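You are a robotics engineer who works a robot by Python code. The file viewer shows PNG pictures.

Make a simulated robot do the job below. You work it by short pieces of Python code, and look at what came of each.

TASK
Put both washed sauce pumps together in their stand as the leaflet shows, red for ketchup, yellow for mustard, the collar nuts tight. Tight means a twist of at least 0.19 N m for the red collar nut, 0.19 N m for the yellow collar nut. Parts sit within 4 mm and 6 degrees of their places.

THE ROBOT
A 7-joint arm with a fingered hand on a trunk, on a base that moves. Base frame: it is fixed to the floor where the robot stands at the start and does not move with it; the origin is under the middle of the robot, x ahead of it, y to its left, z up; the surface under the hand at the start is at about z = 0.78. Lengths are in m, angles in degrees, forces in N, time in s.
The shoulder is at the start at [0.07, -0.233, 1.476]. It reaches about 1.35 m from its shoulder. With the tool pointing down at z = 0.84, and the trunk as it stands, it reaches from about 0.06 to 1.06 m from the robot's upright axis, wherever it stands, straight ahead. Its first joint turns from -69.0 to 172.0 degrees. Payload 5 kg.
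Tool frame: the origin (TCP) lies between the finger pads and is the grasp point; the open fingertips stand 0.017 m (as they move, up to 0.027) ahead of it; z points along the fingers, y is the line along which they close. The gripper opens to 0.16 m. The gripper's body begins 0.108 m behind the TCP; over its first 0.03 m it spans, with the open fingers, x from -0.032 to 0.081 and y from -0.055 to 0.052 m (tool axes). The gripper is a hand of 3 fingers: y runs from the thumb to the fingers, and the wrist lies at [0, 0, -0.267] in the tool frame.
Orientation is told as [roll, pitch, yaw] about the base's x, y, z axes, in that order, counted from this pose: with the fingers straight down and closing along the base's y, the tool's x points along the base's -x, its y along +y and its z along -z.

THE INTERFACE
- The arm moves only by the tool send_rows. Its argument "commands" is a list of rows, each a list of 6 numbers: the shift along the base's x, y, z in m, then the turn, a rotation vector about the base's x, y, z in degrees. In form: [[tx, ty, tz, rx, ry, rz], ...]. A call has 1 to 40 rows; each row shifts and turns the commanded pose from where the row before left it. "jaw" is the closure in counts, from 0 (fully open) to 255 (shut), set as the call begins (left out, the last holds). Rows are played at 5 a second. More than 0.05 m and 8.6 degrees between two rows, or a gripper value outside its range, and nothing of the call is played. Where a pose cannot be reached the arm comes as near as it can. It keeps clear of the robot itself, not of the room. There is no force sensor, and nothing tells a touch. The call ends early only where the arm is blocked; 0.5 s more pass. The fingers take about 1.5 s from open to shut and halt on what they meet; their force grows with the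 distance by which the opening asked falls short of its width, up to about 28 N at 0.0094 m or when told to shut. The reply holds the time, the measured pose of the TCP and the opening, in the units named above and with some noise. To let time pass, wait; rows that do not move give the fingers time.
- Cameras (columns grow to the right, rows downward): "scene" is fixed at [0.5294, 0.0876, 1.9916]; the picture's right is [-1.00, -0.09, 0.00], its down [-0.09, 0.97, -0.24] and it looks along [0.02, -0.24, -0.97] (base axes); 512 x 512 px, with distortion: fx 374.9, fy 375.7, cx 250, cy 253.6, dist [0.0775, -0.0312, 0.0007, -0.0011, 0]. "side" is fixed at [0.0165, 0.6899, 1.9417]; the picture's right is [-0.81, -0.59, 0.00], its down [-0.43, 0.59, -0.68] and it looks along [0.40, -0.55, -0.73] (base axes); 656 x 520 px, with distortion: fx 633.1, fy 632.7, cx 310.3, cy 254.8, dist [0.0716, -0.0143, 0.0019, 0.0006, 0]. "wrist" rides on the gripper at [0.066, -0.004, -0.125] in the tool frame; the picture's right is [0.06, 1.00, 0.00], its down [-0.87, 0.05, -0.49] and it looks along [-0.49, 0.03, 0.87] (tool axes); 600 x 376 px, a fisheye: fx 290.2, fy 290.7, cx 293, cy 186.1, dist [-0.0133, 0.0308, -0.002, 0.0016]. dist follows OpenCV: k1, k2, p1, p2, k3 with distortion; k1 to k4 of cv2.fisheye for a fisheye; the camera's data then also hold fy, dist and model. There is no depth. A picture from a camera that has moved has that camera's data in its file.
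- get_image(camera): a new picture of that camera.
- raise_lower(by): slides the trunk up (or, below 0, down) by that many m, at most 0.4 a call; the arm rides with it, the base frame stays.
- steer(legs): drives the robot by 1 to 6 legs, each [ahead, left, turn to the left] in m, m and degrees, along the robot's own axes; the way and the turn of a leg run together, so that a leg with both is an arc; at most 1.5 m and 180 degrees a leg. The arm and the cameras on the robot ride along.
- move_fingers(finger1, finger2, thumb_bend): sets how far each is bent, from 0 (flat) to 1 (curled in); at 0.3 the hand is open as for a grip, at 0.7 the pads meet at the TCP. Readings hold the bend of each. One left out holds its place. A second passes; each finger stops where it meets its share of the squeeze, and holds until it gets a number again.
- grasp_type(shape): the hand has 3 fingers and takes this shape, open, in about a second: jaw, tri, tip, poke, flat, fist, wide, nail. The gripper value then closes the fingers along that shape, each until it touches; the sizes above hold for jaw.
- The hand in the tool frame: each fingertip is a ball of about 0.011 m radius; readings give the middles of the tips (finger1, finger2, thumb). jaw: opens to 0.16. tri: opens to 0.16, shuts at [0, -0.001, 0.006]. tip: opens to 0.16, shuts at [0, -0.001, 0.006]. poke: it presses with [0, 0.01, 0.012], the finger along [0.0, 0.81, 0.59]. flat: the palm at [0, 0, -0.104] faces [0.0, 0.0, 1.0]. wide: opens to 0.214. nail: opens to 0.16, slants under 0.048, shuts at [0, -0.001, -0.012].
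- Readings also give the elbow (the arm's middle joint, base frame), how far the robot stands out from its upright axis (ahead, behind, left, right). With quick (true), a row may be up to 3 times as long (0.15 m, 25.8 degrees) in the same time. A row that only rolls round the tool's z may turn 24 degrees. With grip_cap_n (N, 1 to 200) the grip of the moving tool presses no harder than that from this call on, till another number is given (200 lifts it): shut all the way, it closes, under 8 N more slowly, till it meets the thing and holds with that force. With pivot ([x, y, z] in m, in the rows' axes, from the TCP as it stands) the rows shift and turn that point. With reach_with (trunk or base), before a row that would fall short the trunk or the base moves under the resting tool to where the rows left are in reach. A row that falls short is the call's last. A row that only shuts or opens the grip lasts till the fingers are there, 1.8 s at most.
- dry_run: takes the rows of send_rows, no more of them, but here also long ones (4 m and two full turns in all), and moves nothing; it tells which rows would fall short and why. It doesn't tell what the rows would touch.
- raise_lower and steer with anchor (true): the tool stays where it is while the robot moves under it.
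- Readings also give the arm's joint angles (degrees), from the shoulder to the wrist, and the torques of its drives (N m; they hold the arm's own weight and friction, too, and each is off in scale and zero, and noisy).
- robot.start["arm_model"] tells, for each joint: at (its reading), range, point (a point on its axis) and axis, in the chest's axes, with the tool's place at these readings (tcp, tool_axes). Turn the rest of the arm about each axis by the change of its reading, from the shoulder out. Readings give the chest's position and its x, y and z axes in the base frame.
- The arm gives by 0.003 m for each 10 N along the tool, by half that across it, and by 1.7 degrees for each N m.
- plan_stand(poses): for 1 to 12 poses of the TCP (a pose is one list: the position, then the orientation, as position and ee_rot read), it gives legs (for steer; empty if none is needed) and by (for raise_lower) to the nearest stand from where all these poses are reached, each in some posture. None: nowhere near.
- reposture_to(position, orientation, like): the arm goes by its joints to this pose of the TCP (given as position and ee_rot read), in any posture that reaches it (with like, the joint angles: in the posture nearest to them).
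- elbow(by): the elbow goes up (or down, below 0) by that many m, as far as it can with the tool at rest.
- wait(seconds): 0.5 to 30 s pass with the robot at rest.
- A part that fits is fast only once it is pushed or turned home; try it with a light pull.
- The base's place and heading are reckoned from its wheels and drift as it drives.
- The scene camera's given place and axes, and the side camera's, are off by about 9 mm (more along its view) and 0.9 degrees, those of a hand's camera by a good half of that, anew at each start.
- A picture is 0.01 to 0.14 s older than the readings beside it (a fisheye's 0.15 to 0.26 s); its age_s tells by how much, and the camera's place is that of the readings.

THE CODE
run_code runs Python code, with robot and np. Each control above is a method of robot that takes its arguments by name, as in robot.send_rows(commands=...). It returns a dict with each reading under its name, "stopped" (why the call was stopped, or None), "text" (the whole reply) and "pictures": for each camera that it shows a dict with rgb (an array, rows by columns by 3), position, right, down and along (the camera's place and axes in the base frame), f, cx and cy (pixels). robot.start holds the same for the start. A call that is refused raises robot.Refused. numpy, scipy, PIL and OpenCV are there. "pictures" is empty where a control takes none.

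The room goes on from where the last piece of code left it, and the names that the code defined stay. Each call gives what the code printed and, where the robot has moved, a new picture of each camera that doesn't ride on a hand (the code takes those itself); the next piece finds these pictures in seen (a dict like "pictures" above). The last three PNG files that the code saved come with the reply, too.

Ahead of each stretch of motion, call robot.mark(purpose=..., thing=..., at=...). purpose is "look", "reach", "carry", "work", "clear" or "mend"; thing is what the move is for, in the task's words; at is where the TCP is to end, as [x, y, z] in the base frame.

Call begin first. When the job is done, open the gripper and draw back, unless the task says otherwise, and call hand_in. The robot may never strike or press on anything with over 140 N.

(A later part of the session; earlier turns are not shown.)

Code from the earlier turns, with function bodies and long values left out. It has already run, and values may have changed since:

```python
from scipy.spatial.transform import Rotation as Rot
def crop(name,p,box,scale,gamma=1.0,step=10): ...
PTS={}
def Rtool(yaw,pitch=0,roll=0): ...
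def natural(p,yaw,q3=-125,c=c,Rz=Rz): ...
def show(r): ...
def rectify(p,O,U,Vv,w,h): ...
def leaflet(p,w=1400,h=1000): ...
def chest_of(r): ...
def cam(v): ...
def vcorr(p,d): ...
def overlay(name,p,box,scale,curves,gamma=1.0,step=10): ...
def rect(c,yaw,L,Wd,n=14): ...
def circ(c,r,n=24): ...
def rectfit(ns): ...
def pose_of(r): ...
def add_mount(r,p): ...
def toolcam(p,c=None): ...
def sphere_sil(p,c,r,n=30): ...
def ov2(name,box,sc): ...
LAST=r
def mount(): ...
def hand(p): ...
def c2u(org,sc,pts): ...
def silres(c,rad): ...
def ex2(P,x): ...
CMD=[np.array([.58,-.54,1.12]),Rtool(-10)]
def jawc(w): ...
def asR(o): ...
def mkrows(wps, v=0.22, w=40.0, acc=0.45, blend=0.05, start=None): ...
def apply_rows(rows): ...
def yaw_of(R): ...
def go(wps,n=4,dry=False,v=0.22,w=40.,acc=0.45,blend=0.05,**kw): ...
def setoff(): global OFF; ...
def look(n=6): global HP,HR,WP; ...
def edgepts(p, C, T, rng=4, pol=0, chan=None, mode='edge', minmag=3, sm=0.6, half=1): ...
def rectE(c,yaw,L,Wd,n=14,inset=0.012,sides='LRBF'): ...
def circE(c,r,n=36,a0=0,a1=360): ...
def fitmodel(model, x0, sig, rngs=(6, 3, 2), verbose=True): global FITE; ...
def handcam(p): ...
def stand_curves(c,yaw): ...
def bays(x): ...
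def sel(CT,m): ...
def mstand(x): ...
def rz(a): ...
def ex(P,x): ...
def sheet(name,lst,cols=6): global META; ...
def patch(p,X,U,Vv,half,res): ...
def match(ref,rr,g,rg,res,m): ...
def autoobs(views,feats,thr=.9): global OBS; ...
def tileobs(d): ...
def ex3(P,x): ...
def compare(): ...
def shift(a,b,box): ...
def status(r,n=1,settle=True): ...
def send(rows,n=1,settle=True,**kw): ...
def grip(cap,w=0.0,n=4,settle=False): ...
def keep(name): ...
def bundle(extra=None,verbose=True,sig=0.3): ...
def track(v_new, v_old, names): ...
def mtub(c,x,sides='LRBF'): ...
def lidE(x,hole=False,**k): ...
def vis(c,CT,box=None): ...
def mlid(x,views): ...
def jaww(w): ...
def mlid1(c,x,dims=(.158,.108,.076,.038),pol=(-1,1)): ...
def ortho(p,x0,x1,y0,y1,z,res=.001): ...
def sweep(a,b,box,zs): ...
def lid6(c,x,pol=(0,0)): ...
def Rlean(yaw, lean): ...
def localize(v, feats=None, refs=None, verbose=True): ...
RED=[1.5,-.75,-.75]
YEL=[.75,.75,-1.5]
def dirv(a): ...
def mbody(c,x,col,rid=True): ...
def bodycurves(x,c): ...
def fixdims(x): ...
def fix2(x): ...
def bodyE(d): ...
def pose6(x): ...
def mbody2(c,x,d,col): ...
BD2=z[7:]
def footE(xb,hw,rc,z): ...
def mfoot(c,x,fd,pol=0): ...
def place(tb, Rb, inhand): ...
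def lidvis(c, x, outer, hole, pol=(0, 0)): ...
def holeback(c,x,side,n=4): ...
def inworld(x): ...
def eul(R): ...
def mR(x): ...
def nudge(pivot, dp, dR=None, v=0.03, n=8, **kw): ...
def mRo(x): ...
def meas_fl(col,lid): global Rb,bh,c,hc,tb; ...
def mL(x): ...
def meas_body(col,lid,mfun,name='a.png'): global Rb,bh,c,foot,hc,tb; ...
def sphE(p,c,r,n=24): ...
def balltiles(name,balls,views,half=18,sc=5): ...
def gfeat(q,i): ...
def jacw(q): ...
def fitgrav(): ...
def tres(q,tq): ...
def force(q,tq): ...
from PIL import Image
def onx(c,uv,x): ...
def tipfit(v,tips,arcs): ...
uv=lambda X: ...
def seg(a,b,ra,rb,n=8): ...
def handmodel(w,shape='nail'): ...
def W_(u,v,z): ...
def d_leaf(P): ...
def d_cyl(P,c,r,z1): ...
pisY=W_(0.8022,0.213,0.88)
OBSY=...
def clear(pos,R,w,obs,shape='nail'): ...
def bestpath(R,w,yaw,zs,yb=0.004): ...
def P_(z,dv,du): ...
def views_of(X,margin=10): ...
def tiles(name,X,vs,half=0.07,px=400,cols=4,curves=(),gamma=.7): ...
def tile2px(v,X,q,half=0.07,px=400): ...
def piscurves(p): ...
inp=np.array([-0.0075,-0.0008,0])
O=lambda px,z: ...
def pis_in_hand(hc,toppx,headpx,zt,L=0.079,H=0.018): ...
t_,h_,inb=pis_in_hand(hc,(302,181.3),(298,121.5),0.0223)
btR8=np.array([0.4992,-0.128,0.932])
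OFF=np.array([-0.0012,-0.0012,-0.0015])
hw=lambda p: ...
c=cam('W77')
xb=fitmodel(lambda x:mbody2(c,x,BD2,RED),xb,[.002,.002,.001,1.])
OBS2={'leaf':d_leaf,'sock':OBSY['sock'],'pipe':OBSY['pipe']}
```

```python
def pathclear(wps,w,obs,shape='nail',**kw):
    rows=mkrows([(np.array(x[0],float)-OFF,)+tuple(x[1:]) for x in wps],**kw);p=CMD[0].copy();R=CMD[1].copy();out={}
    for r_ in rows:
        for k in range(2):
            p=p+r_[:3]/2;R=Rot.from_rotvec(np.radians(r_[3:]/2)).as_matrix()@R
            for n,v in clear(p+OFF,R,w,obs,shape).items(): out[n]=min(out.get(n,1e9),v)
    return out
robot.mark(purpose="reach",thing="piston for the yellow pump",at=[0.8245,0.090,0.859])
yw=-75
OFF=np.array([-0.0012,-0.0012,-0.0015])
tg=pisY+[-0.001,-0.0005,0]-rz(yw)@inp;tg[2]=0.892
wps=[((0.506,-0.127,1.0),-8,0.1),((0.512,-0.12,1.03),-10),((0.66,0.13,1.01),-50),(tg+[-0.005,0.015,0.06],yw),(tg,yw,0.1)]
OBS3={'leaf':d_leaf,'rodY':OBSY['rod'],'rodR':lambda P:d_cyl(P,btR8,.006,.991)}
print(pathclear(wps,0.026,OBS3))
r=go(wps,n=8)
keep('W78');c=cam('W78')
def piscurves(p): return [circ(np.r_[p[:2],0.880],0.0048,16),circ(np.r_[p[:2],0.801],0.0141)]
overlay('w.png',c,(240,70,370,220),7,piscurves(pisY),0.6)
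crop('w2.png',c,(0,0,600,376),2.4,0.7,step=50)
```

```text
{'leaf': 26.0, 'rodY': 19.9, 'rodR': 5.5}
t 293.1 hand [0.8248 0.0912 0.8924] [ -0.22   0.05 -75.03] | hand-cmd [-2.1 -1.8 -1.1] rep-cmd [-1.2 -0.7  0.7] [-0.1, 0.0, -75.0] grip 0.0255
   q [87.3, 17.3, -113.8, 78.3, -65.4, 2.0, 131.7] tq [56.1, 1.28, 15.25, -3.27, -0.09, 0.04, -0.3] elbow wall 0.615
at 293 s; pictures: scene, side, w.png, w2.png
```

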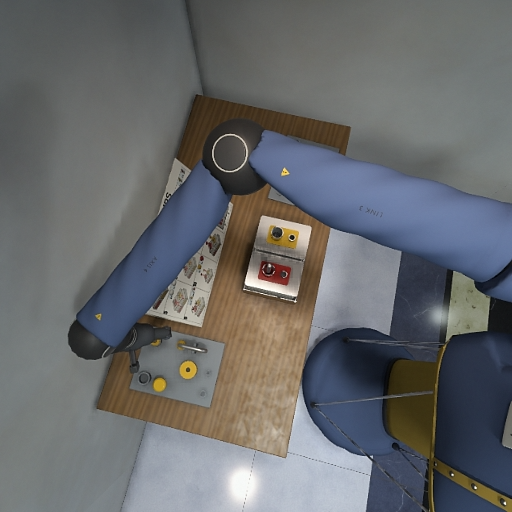

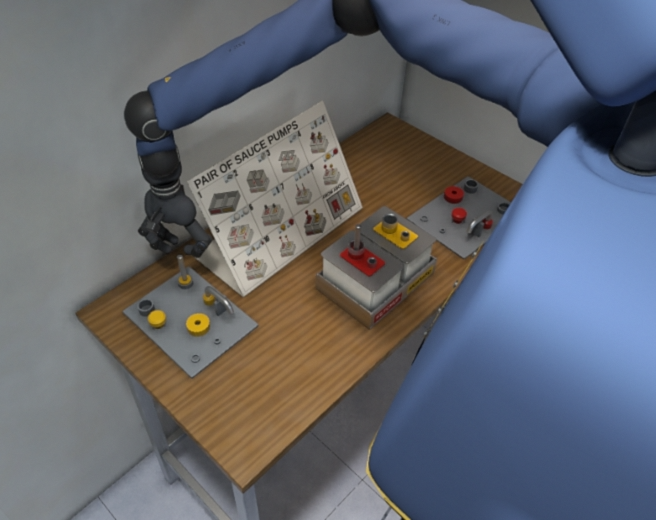

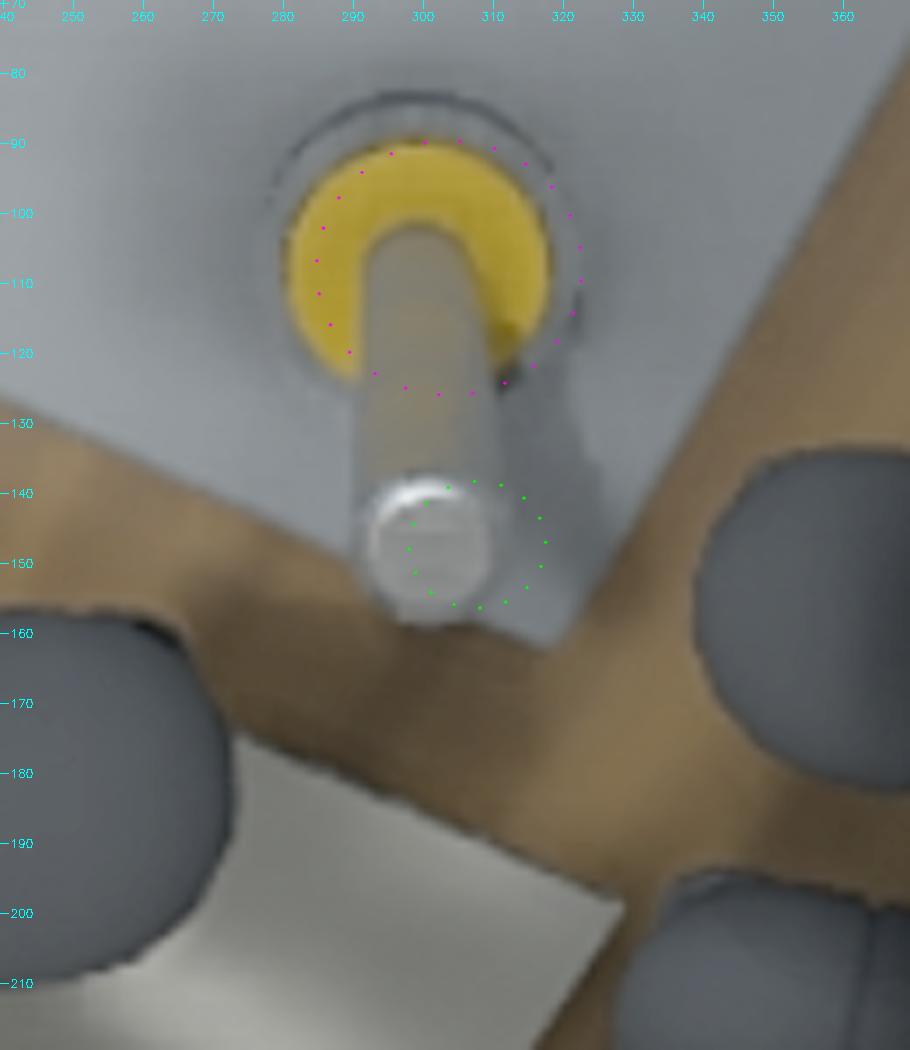

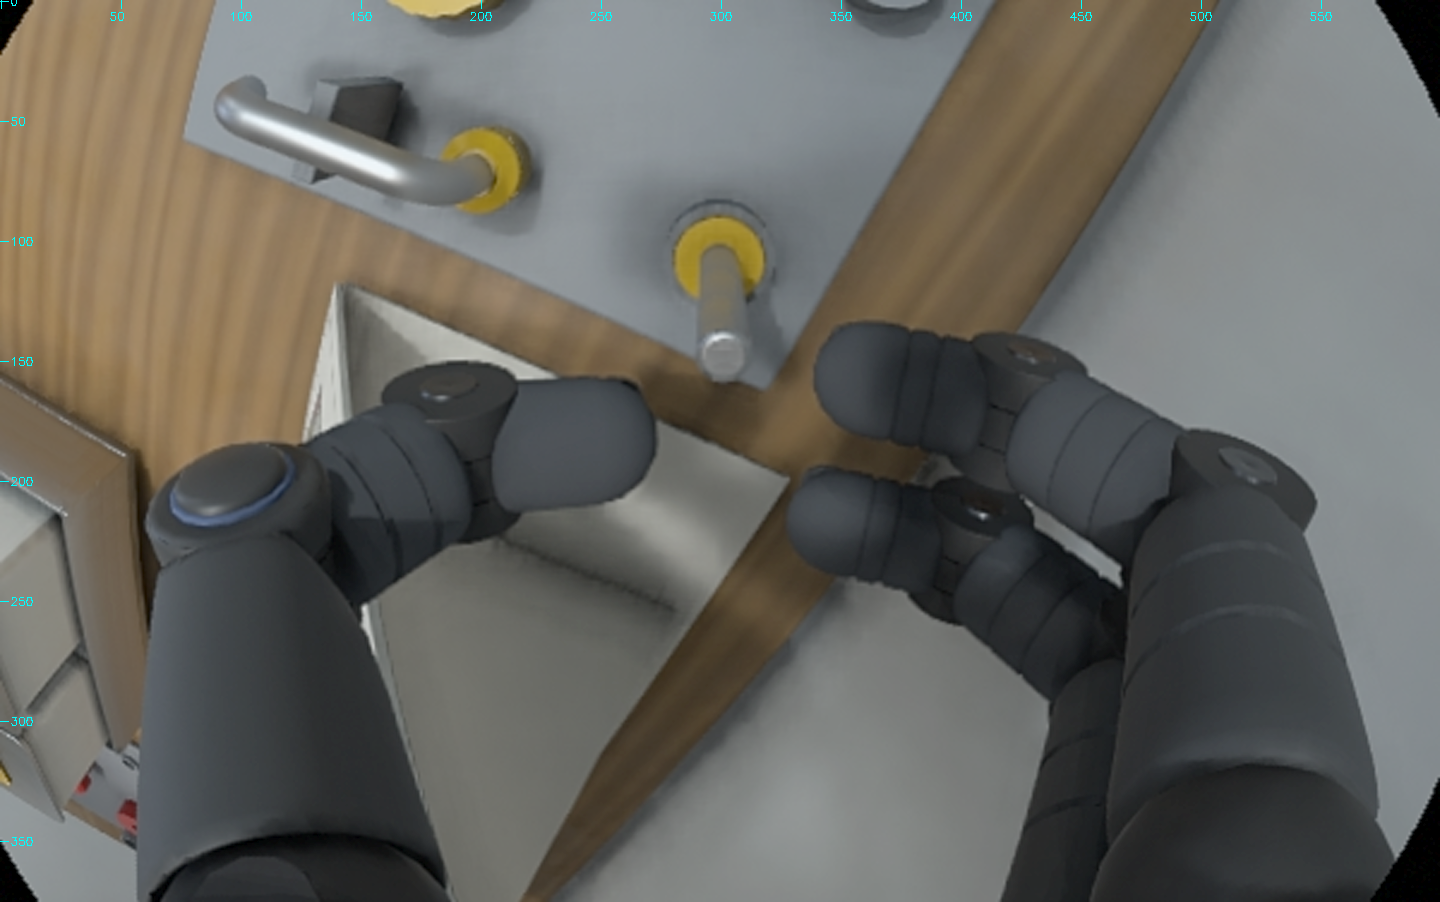

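```python
t_=O((301,149),0.880);h_=O((299.3,108),0.801);print(t_,h_)
setoff();inp=np.array([-0.0075,-0.0018,0])
tg=0.7*t_+0.3*h_-rz(yw)@inp;tg[2]=0.858;print(tg-HP)
r=go([(tg,yw,0.05)],n=6,acc=0.25)
keep('W79');hc=handcam(WP)
a=overlay(None,hc,(255,85,355,215),5,[circ(inp+[0,0,0.880-HP[2]],0.0048,16),circ(inp+[0,0,0.801-HP[2]],0.0141)],0.6)
Image.fromarray(a).save('w.png')
xx=fitmodel(lambda x:[(hc,*sel(circE([x[0],x[1],0.801-HP[2]],0.0141,36),np.r_[8:29]),dict(pol=-1,minmag=4,chan=YEL))],inp[:2],[.002,.002])
assert np.linalg.norm(xx-inp[:2])<0.002
r=send([[0]*6,[0]*6],3,settle=False,jaw=255,grip_cap_n=6)
print(LAST['fingertips'],LAST['grip_width'])
assert abs(LAST['fingertips'][0][1]-LAST['fingertips'][2][1]-0.028)<0.004
zt=0.880-HP[2]
robot.mark(purpose="carry",thing="piston for the yellow pump",at=[0.491,-0.240,0.971])
r=send(mkrows([(CMD[0]+[0,0,0.018],CMD[1],0.035),(CMD[0]+[0,0,0.05],CMD[1],0.1)],acc=.25),8)
print(LAST['fingertips'],LAST['grip_width'])
keep('W80');hc=handcam(WP)
b=overlay(None,hc,(255,85,355,215),7,[circ(inp+[0,0,zt],0.0048,16),circ(inp+[0,0,zt-0.079],0.0141)],0.6)
Image.fromarray(b).save('w2.png')
```

```text
[0.8213 0.0974 0.88  ] [0.821  0.0982 0.801 ]
[ 0.     -0.0003 -0.0344]
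t 294.8 hand [0.8259 0.0907 0.8582] [ -0.16   0.08 -74.96] | hand-cmd [-1.1 -2.  -0.9] rep-cmd [-1.5 -1.4 -0.4] [-0.1, 0.0, -75.0] grip 0.0255
   q [84.8, 16.7, -114.2, 76.0, -63.9, 0.9, 130.3] tq [54.99, 0.89, 14.97, -2.76, 0.03, 0.04, -0.38] elbow wall 0.620 
fit [-0.0083 -0.001 ] n [21] med res 0.20 sd [0.0001 0.0001]
t 296.6 hand [0.8258 0.0909 0.858 ] [ -0.15   0.07 -74.95] | hand-cmd [-1.2 -1.8 -1.1] rep-cmd [-1.3 -0.9 -0.4] [-0.1, 0.0, -75.0] grip 0.0028
   q [84.8, 16.7, -114.2, 76.1, -63.9, 0.8, 130.3] tq [56.65, 1.18, 14.73, -3.74, -0.11, 0.08, -0.38] elbow wall 0.620 
[[0.015, 0.0125, -0.0107], [-0.0146, 0.0072, -0.0127], [0.0002, -0.0142, -0.0127]] 0.0028
t 298.6 hand [0.8262 0.0923 0.9084] [ -0.22   0.02 -75.05] | hand-cmd [-0.8 -0.3 -0.7] rep-cmd [ 0.3 -0.6  0.2] [-0.1, 0.0, -75.0] grip 0.0023
   q [88.2, 17.7, -113.0, 79.3, -66.6, 2.3, 132.0] tq [55.75, -0.47, 16.02, -4.11, -0.08, 0.25, -0.33] elbow wall 0.612 
[[0.015, 0.0125, -0.0107], [-0.0146, 0.0072, -0.0127], [0.0006, -0.014, -0.0135]] 0.0023
at 299 s; pictures: scene, side, w.png, w2.png
```

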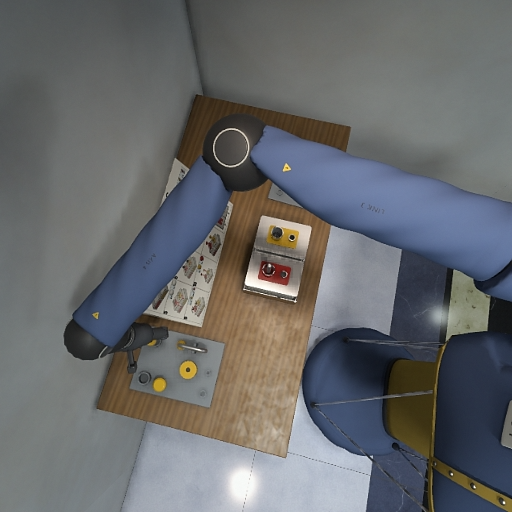

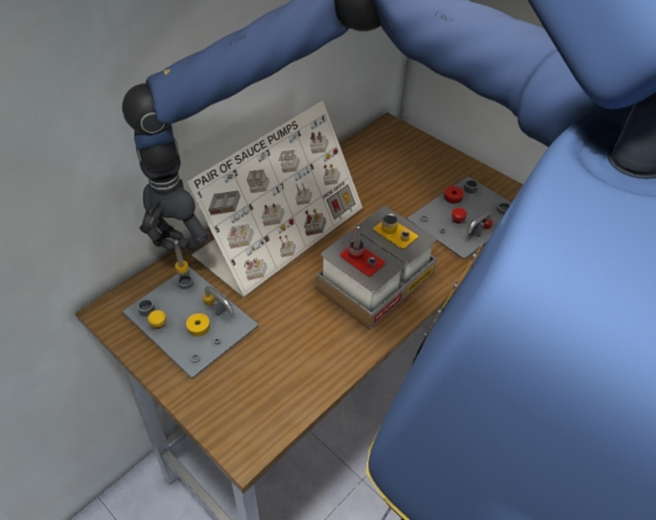

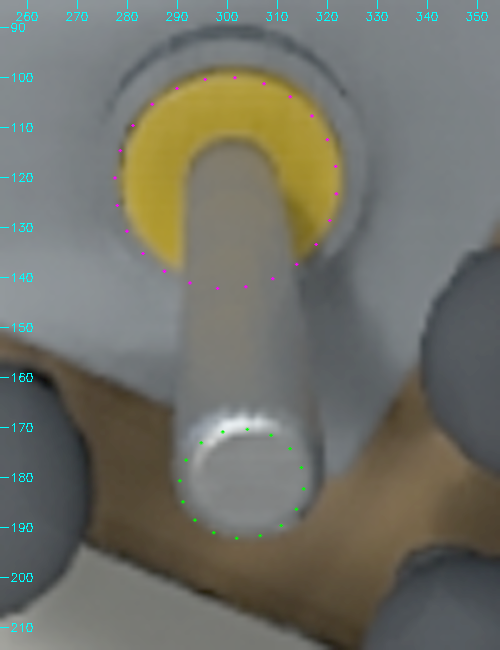

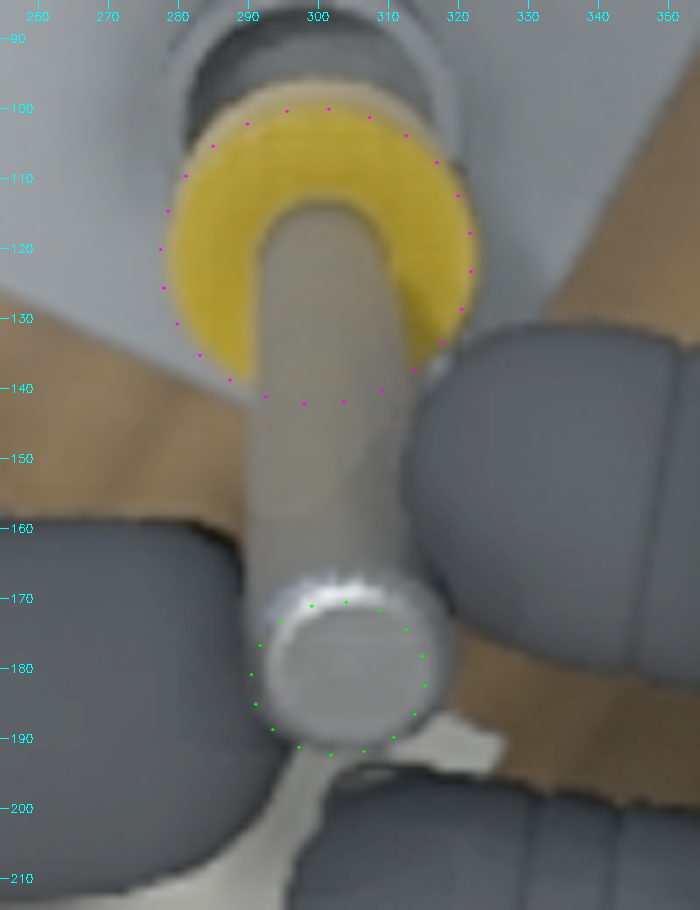

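```python
t_,h_,inb=pis_in_hand(hc,(304.3,181.3),(300.8,120.7),0.0222);print(t_,h_,inb)
btY8=np.array([0.4835,-0.2412,0.9315]);yw=-8
OFF=np.array([-0.0012,-0.0015,-0.001])
tgt=btY8+[0,0,0.006]-rz(yw)@inb
wps=[((0.822,0.112,0.955),-73,0.12),((0.69,0.14,1.04),-55),((0.575,-0.10,1.045),-25),(tgt+[0.006,0.008,0.028],yw),(tgt,yw,0.06)]
print(pathclear(wps,0.004,OBS3,v=0.2,acc=0.3))
r=go(wps,n=8,v=0.2,acc=0.3)
print(LAST['fingertips'],LAST['grip_width'])
keep('W81');c=cam('W81');hc=handcam(WP)
xb=fitmodel(lambda x:mbody2(c,x,BD2,YEL),np.r_[btY8,171.8],[.002,.002,.001,1.])
print('diff',(xb[:3]-hw(inb))*1000)
overlay('w.png',c,(255,80,355,215),8,[circ(xb[:3],0.0179,48),circ(hw(h_),0.0141),circ(hw(t_),0.0048,16)],0.6)
```

```text
[-0.0078 -0.0013  0.0222] [-0.0082 -0.0011 -0.0568] [-0.0083 -0.0011 -0.0748]
{'leaf': 30.1, 'rodY': 32.6, 'rodR': 58.8}
t 303.8 hand [ 0.491  -0.2415  1.0127] [-0.13  0.07 -7.98] | hand-cmd [-2.  -1.7 -0.6] rep-cmd [-0.6 -1.   1.4] [-0.1, 0.1, -8.1] grip 0.0019
   q [105.5, 67.3, -123.3, 127.2, -71.5, -6.9, 59.7] tq [29.91, -8.12, 13.83, -1.71, -0.14, 0.11, -0.29] elbow wall 0.230 
[[0.015, 0.0125, -0.0107], [-0.0146, 0.0072, -0.0127], [0.0001, -0.0149, -0.0127]] 0.0019
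fit [  0.4833  -0.2407   0.9323 171.916 ] n [34, 22, 22, 24, 24] med res 0.19 sd [0.0001 0.0001 0.0004 0.0973]
diff [ 0.7126  0.8532 -5.6011]
at 304 s; pictures: scene, side, w.png
```

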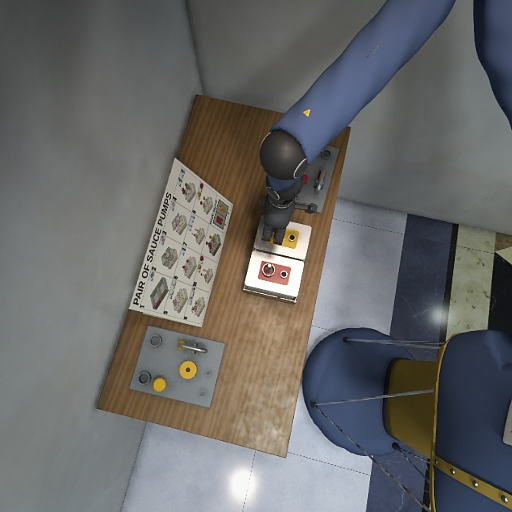

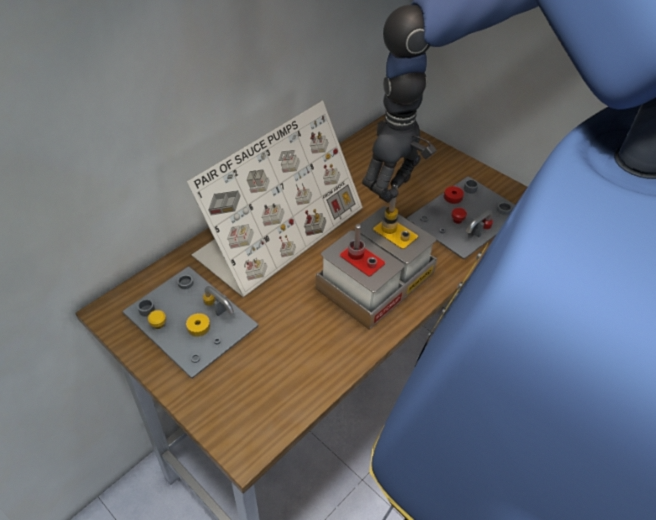

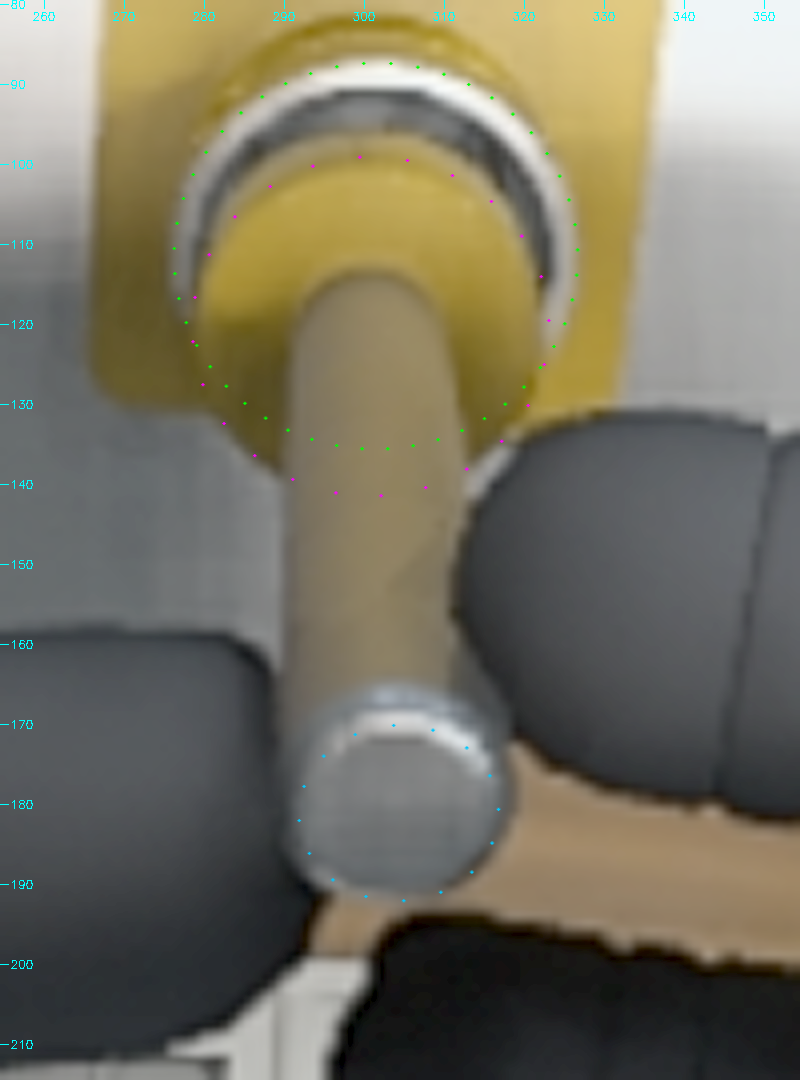

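```python
r=send([[0.0004,0.0007,-0.001,0,0,0],[0,0,-0.002,0,0,0],[0,0,-0.002,0,0,0],[0,0,-0.002,0,0,0],[0,0,-0.003,0,0,0],[0,0,-0.004,0,0,0],[0,0,-0.004,0,0,0]],8)
keep('W82');c=cam('W82')
xb=fitmodel(lambda x:mbody2(c,x,BD2,YEL),xb,[.002,.002,.001,1.])
print('diff',(xb[:3]-hw(inb))*1000,LAST['fingertips'])
overlay('w.png',c,(255,80,355,215),8,[circ(xb[:3],0.0179,48),circ(hw(h_),0.0141),circ(hw(t_),0.0048,16)],0.6)
```

```text
t 306.0 hand [ 0.4906 -0.2415  0.9941] [-0.23  0.15 -7.95] | hand-cmd [-2.8 -2.4 -1.2] rep-cmd [-1.9 -2.9 -0.1] [-0.1, 0.1, -8.1] grip 0.0016
   q [103.8, 66.8, -124.3, 126.3, -69.5, -8.5, 59.0] tq [30.99, -6.86, 15.0, -1.28, -0.12, 0.17, -0.44] elbow wall 0.232 
fit [  0.4828  -0.2408   0.9321 171.8866] n [32, 22, 24, 24, 24] med res 0.11 sd [0.0001 0.     0.0003 0.0828]
diff [ 0.7243  0.8986 12.7269] [[0.015, 0.0125, -0.0107], [-0.0146, 0.0072, -0.0127], [0.0001, -0.0149, -0.0127]]
at 306 s; pictures: scene, side, w.png
```

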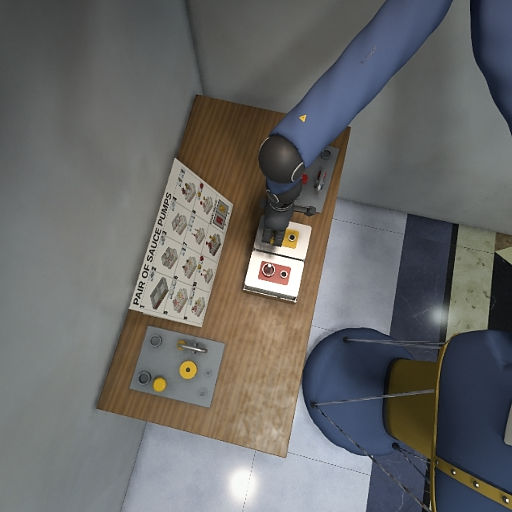

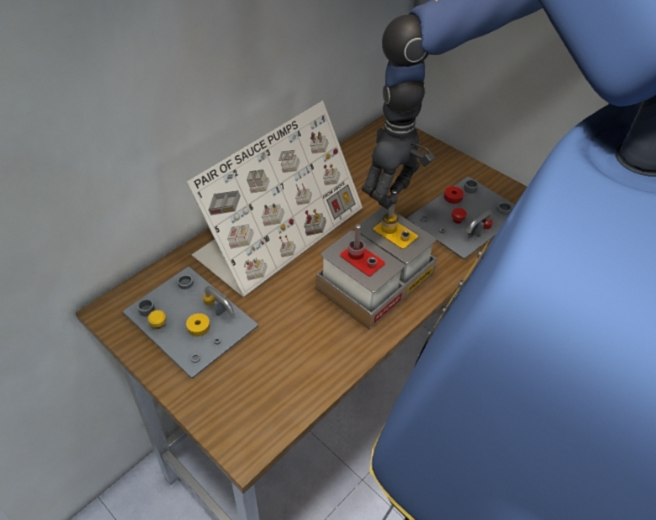

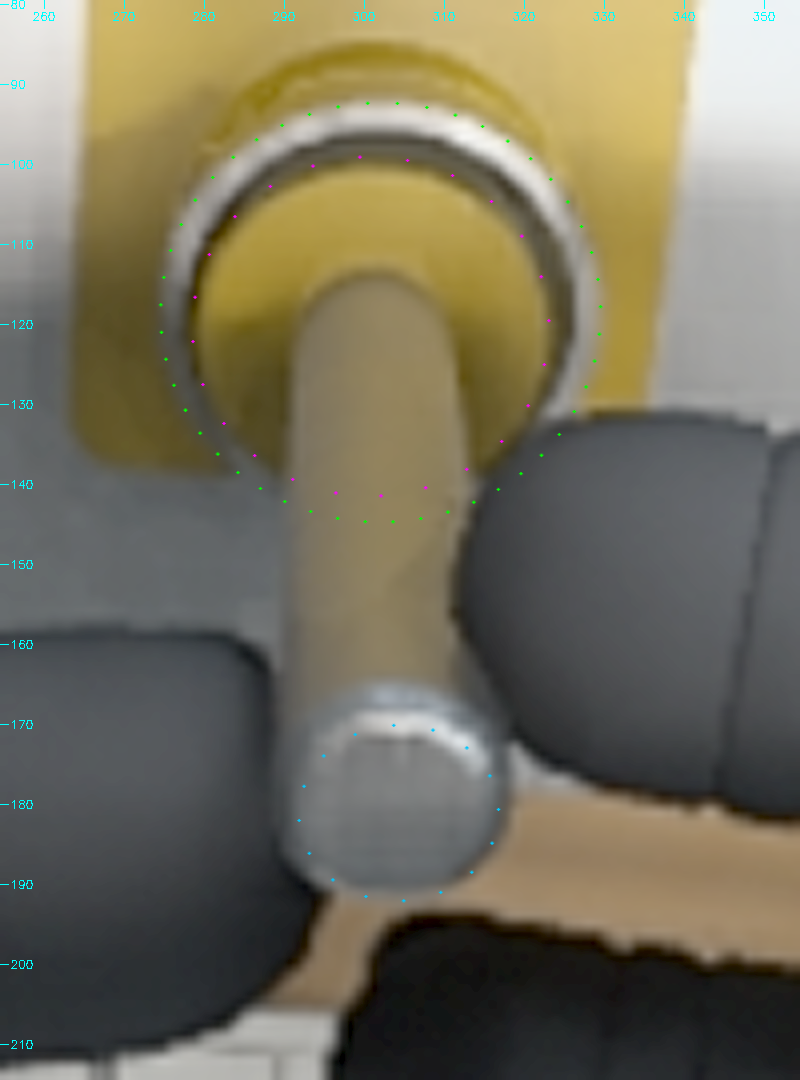

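```python
r=send(mkrows([(CMD[0]+[0.0003,0.0009,-0.0245],CMD[1])],v=0.035,acc=.2),3,settle=False)
robot.mark(purpose="clear",thing="piston for the yellow pump",at=[0.491,-0.241,0.970])
r=send([[0]*6],8,settle=True,jaw=jawc(0.028))
keep('W83');c=cam('W83')
xb=fitmodel(lambda x:mbody2(c,x,BD2,YEL),xb,[.002,.002,.001,1.])
overlay('w.png',c,(255,80,355,215),5,[circ(xb[:3],0.0179,48),circ(xb[:3]+[0,0,0.059],0.0048,16),circ(xb[:3]+[0,0,-0.020],0.0141)],0.6)
print(PTS['r_nut'],PTS['y_nut'])
nutR=np.array(PTS['r_nut']);nutY=np.array(PTS['y_nut'])
print(views_of(nutR)[:14],views_of(nutY)[:14])
def nutcurves(p): return [circ(p,0.026,36),circ(p,0.0063,16),circ(np.r_[p[:2],0.783],0.026,36)]
tiles('w2.png',nutR-[0,0,.01],['W32','W33','W36','W58','W71','W25'],half=0.04,px=520,cols=3,curves=nutcurves(nutR))
tiles('w3.png',nutY-[0,0,.01],['W52','W53','W46','W47','W48','D1'],half=0.04,px=520,cols=3,curves=nutcurves(nutY))
```

```text
t 307.4 hand [ 0.4905 -0.2402  0.9689] [-0.18  0.2  -7.93] | hand-cmd [-3.2 -2.  -1.9] rep-cmd [-1.9  0.5 -0. ] [-0.1, 0.1, -8.1] grip 0.0016
   q [101.0, 66.0, -124.6, 125.1, -67.4, -10.4, 58.3] tq [30.7, -5.5, 14.04, 0.0, -0.02, 0.19, -0.3] elbow wall 0.236 
t 309.3 hand [ 0.4904 -0.2401  0.9691] [-0.17  0.19 -7.92] | hand-cmd [-3.4 -2.  -1.7] rep-cmd [-2.1  0.5  0.3] [-0.1, 0.1, -8.1] grip 0.027
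   q [101.1, 66.0, -124.6, 125.1, -67.4, -10.4, 58.3] tq [29.86, -5.86, 15.43, 0.27, -0.18, 0.29, -0.39] elbow wall 0.236 
fit [  0.4823  -0.241    0.9313 171.8641] n [33, 21, 16, 24, 24] med res 0.12 sd [0.     0.     0.0002 0.0768]
[ 0.4614 -0.5457  0.8034] [0.712  0.1716 0.8032]
['W38', 'W37', 'W32', 'W41', 'W40', 'W39', 'W42', 'W33', 'W31', 'W36', 'W59', 'W60', 'W58', 'W72'] ['W53', 'W54', 'W52', 'W49', 'W48', 'W50', 'W47', 'W46', 'W21', 'W11', 'W20', 'W22', 'W5', 'W18']
at 309 s; pictures: scene, side, w.png, w2.png, w3.png
```

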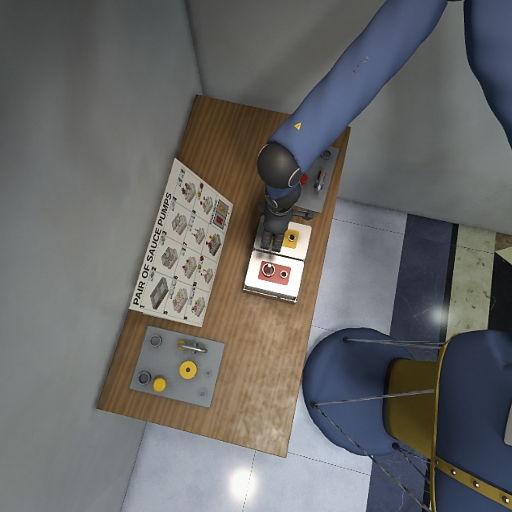

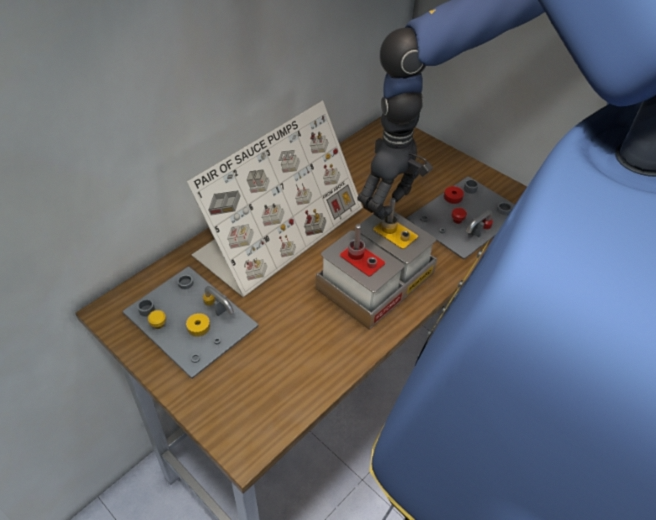

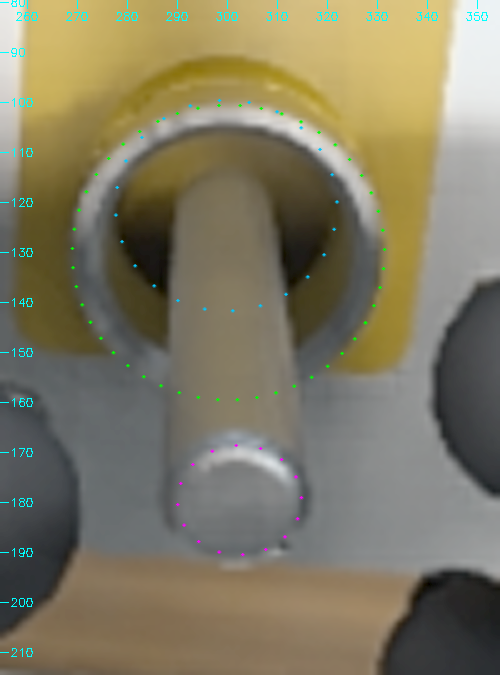

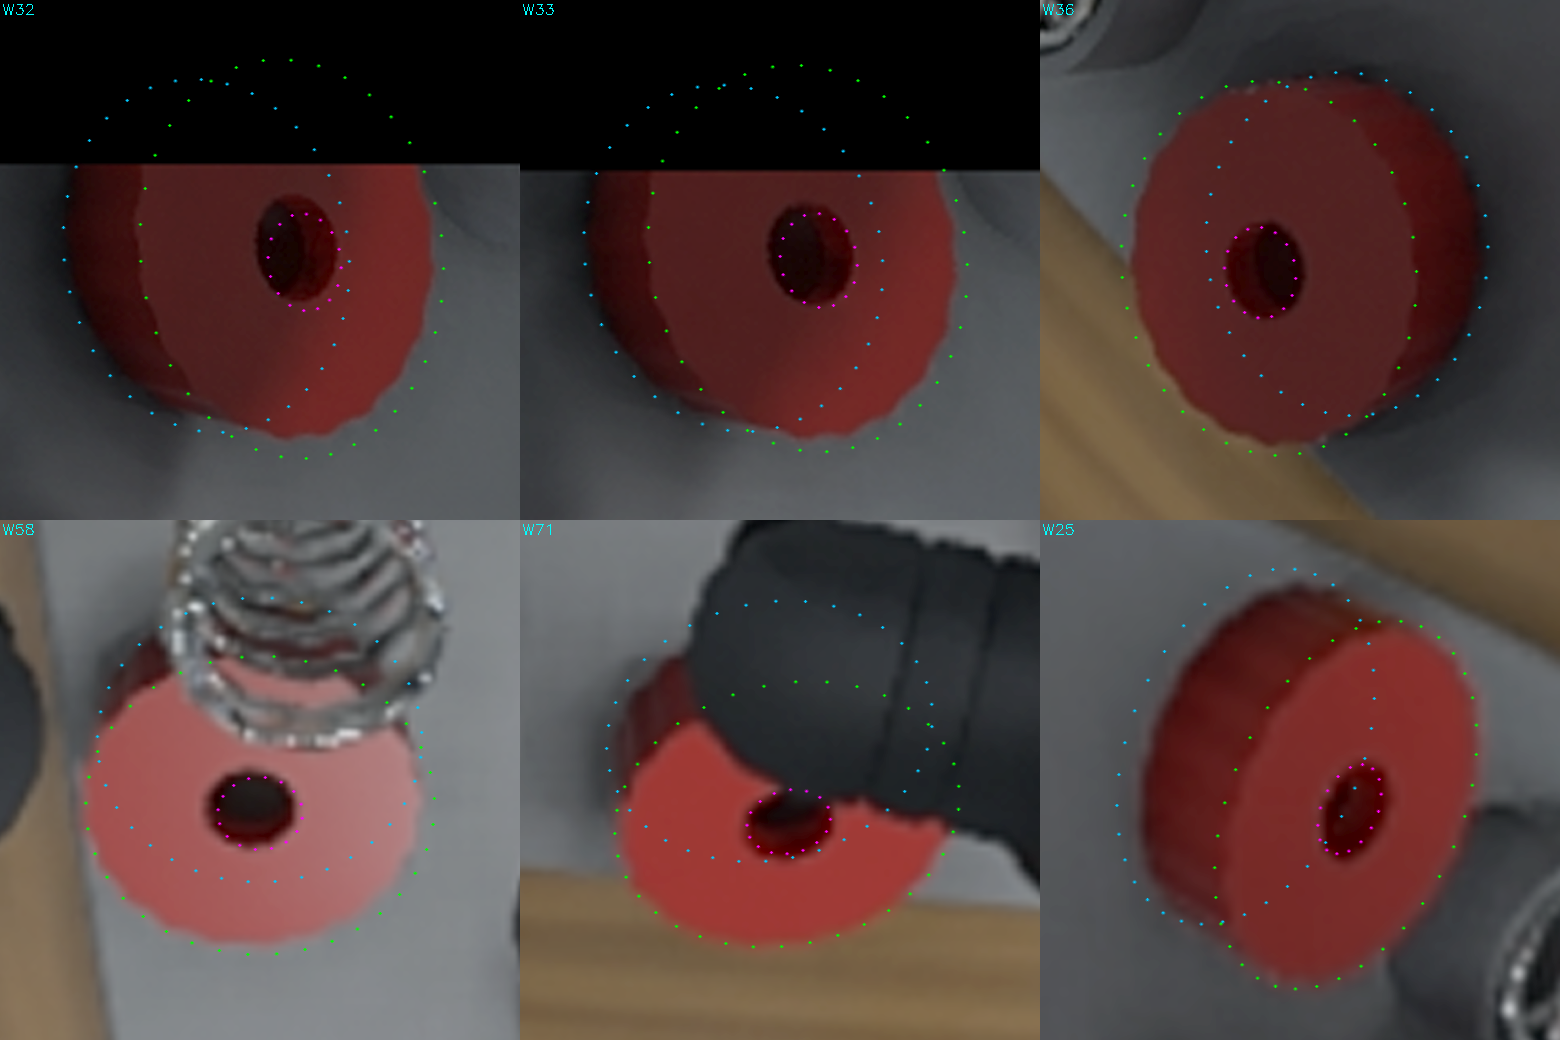

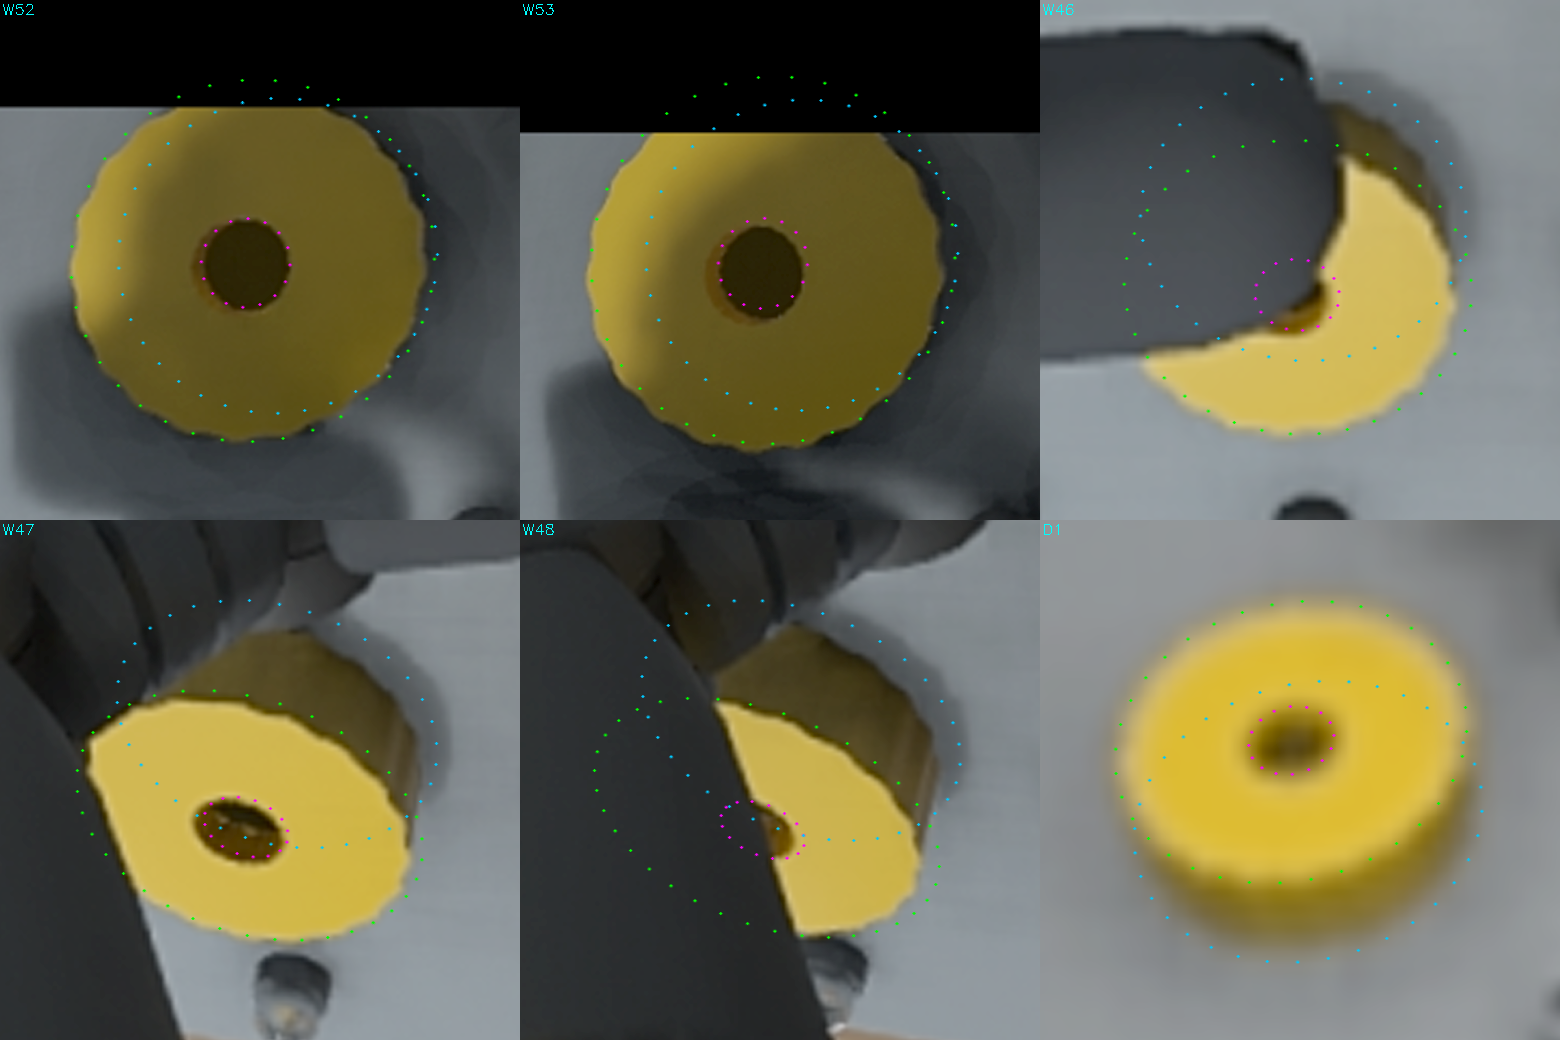

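```python
robot.mark(purpose="clear",thing="piston for the yellow pump",at=[0.488,-0.26,1.035])
OFF=np.array([-0.0015,-0.0015,-0.0015])
r=go([((0.4905,-0.2402,1.0),-8,0.1),((0.488,-0.26,1.035),-3)],n=1,settle=False)
robot.mark(purpose="reach",thing="red collar nut",at=[0.461,-0.546,0.805])
r=robot.grasp_type(shape='jaw')
nutR=np.array([0.4612,-0.5462,0.802]);yw=90
OFF=np.array([-0.001,-0.0018,-0.0015])
tg=nutR.copy();tg[2]=0.84
r=go([((tg[0],tg[1]+0.03,0.95),yw-8),(tg,yw,0.12)],n=8,jaw=jawc(0.064),grip_cap_n=28)
print(LAST['fingertips'],LAST['grip_width'])
keep('W84');c=cam('W84')
def mnut(c,x,col,r=0.0252,rh=0.007):
    t,R=pose6(np.r_[x[:3],0,x[3:]]);out=[]
    for CT,o in ((circE([0,0,0],r,72),dict(pol=-1,minmag=3,chan=col)),(circE([0,0,0],rh,24),dict(pol=1,minmag=4))):
        out.append((c,CT[0]@R.T+t,CT[1]@R.T,o))
    return out
xn=fitmodel(lambda x:mnut(c,x,RED),nutR,[.003,.003,.002])
overlay('w.png',c,(220,60,400,240),6,[circ(xn,0.0252,48),circ(xn,0.007),circ(np.r_[xn[:2],0.783],0.0252,48)],0.6)
crop('w2.png',c,(0,0,600,376),2.4,0.7,step=50)
```

```text
t 310.8 hand [ 0.4865 -0.2606  1.0337] [ 0.27  0.24 -2.89] | hand-cmd [-3.  -2.1 -2.8] rep-cmd [-1.6 -0.2 -1.1] [0.3, 0.2, -2.9] grip 0.027
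   q [107.5, 70.0, -122.4, 127.3, -73.7, -4.9, 52.5] tq [27.98, -9.91, 14.46, -1.86, -0.22, 0.24, -0.28] elbow wall 0.217 
t 316.2 hand [ 0.4605 -0.5473  0.8393] [ 0.03  0.19 89.9 ] | hand-cmd [-1.7 -2.9 -2.2] rep-cmd [-1.8 -1.5 -0.6] [0.0, 0.0, 89.9] grip 0.0638
   q [89.2, 80.3, -124.0, 95.4, -55.3, -3.6, -81.2] tq [23.26, 1.09, 13.8, -3.27, -0.12, 0.19, -0.32] elbow wall 0.181 
[[0.0145, 0.0417, 0.0067], [-0.0144, 0.0426, 0.0065], [0.0002, -0.0427, 0.005]] 0.0638
fit [ 0.4618 -0.546   0.8023] n [72, 24] med res 0.29 sd [0.0001 0.0001 0.0003]
at 316 s; pictures: scene, side, w.png, w2.png
```

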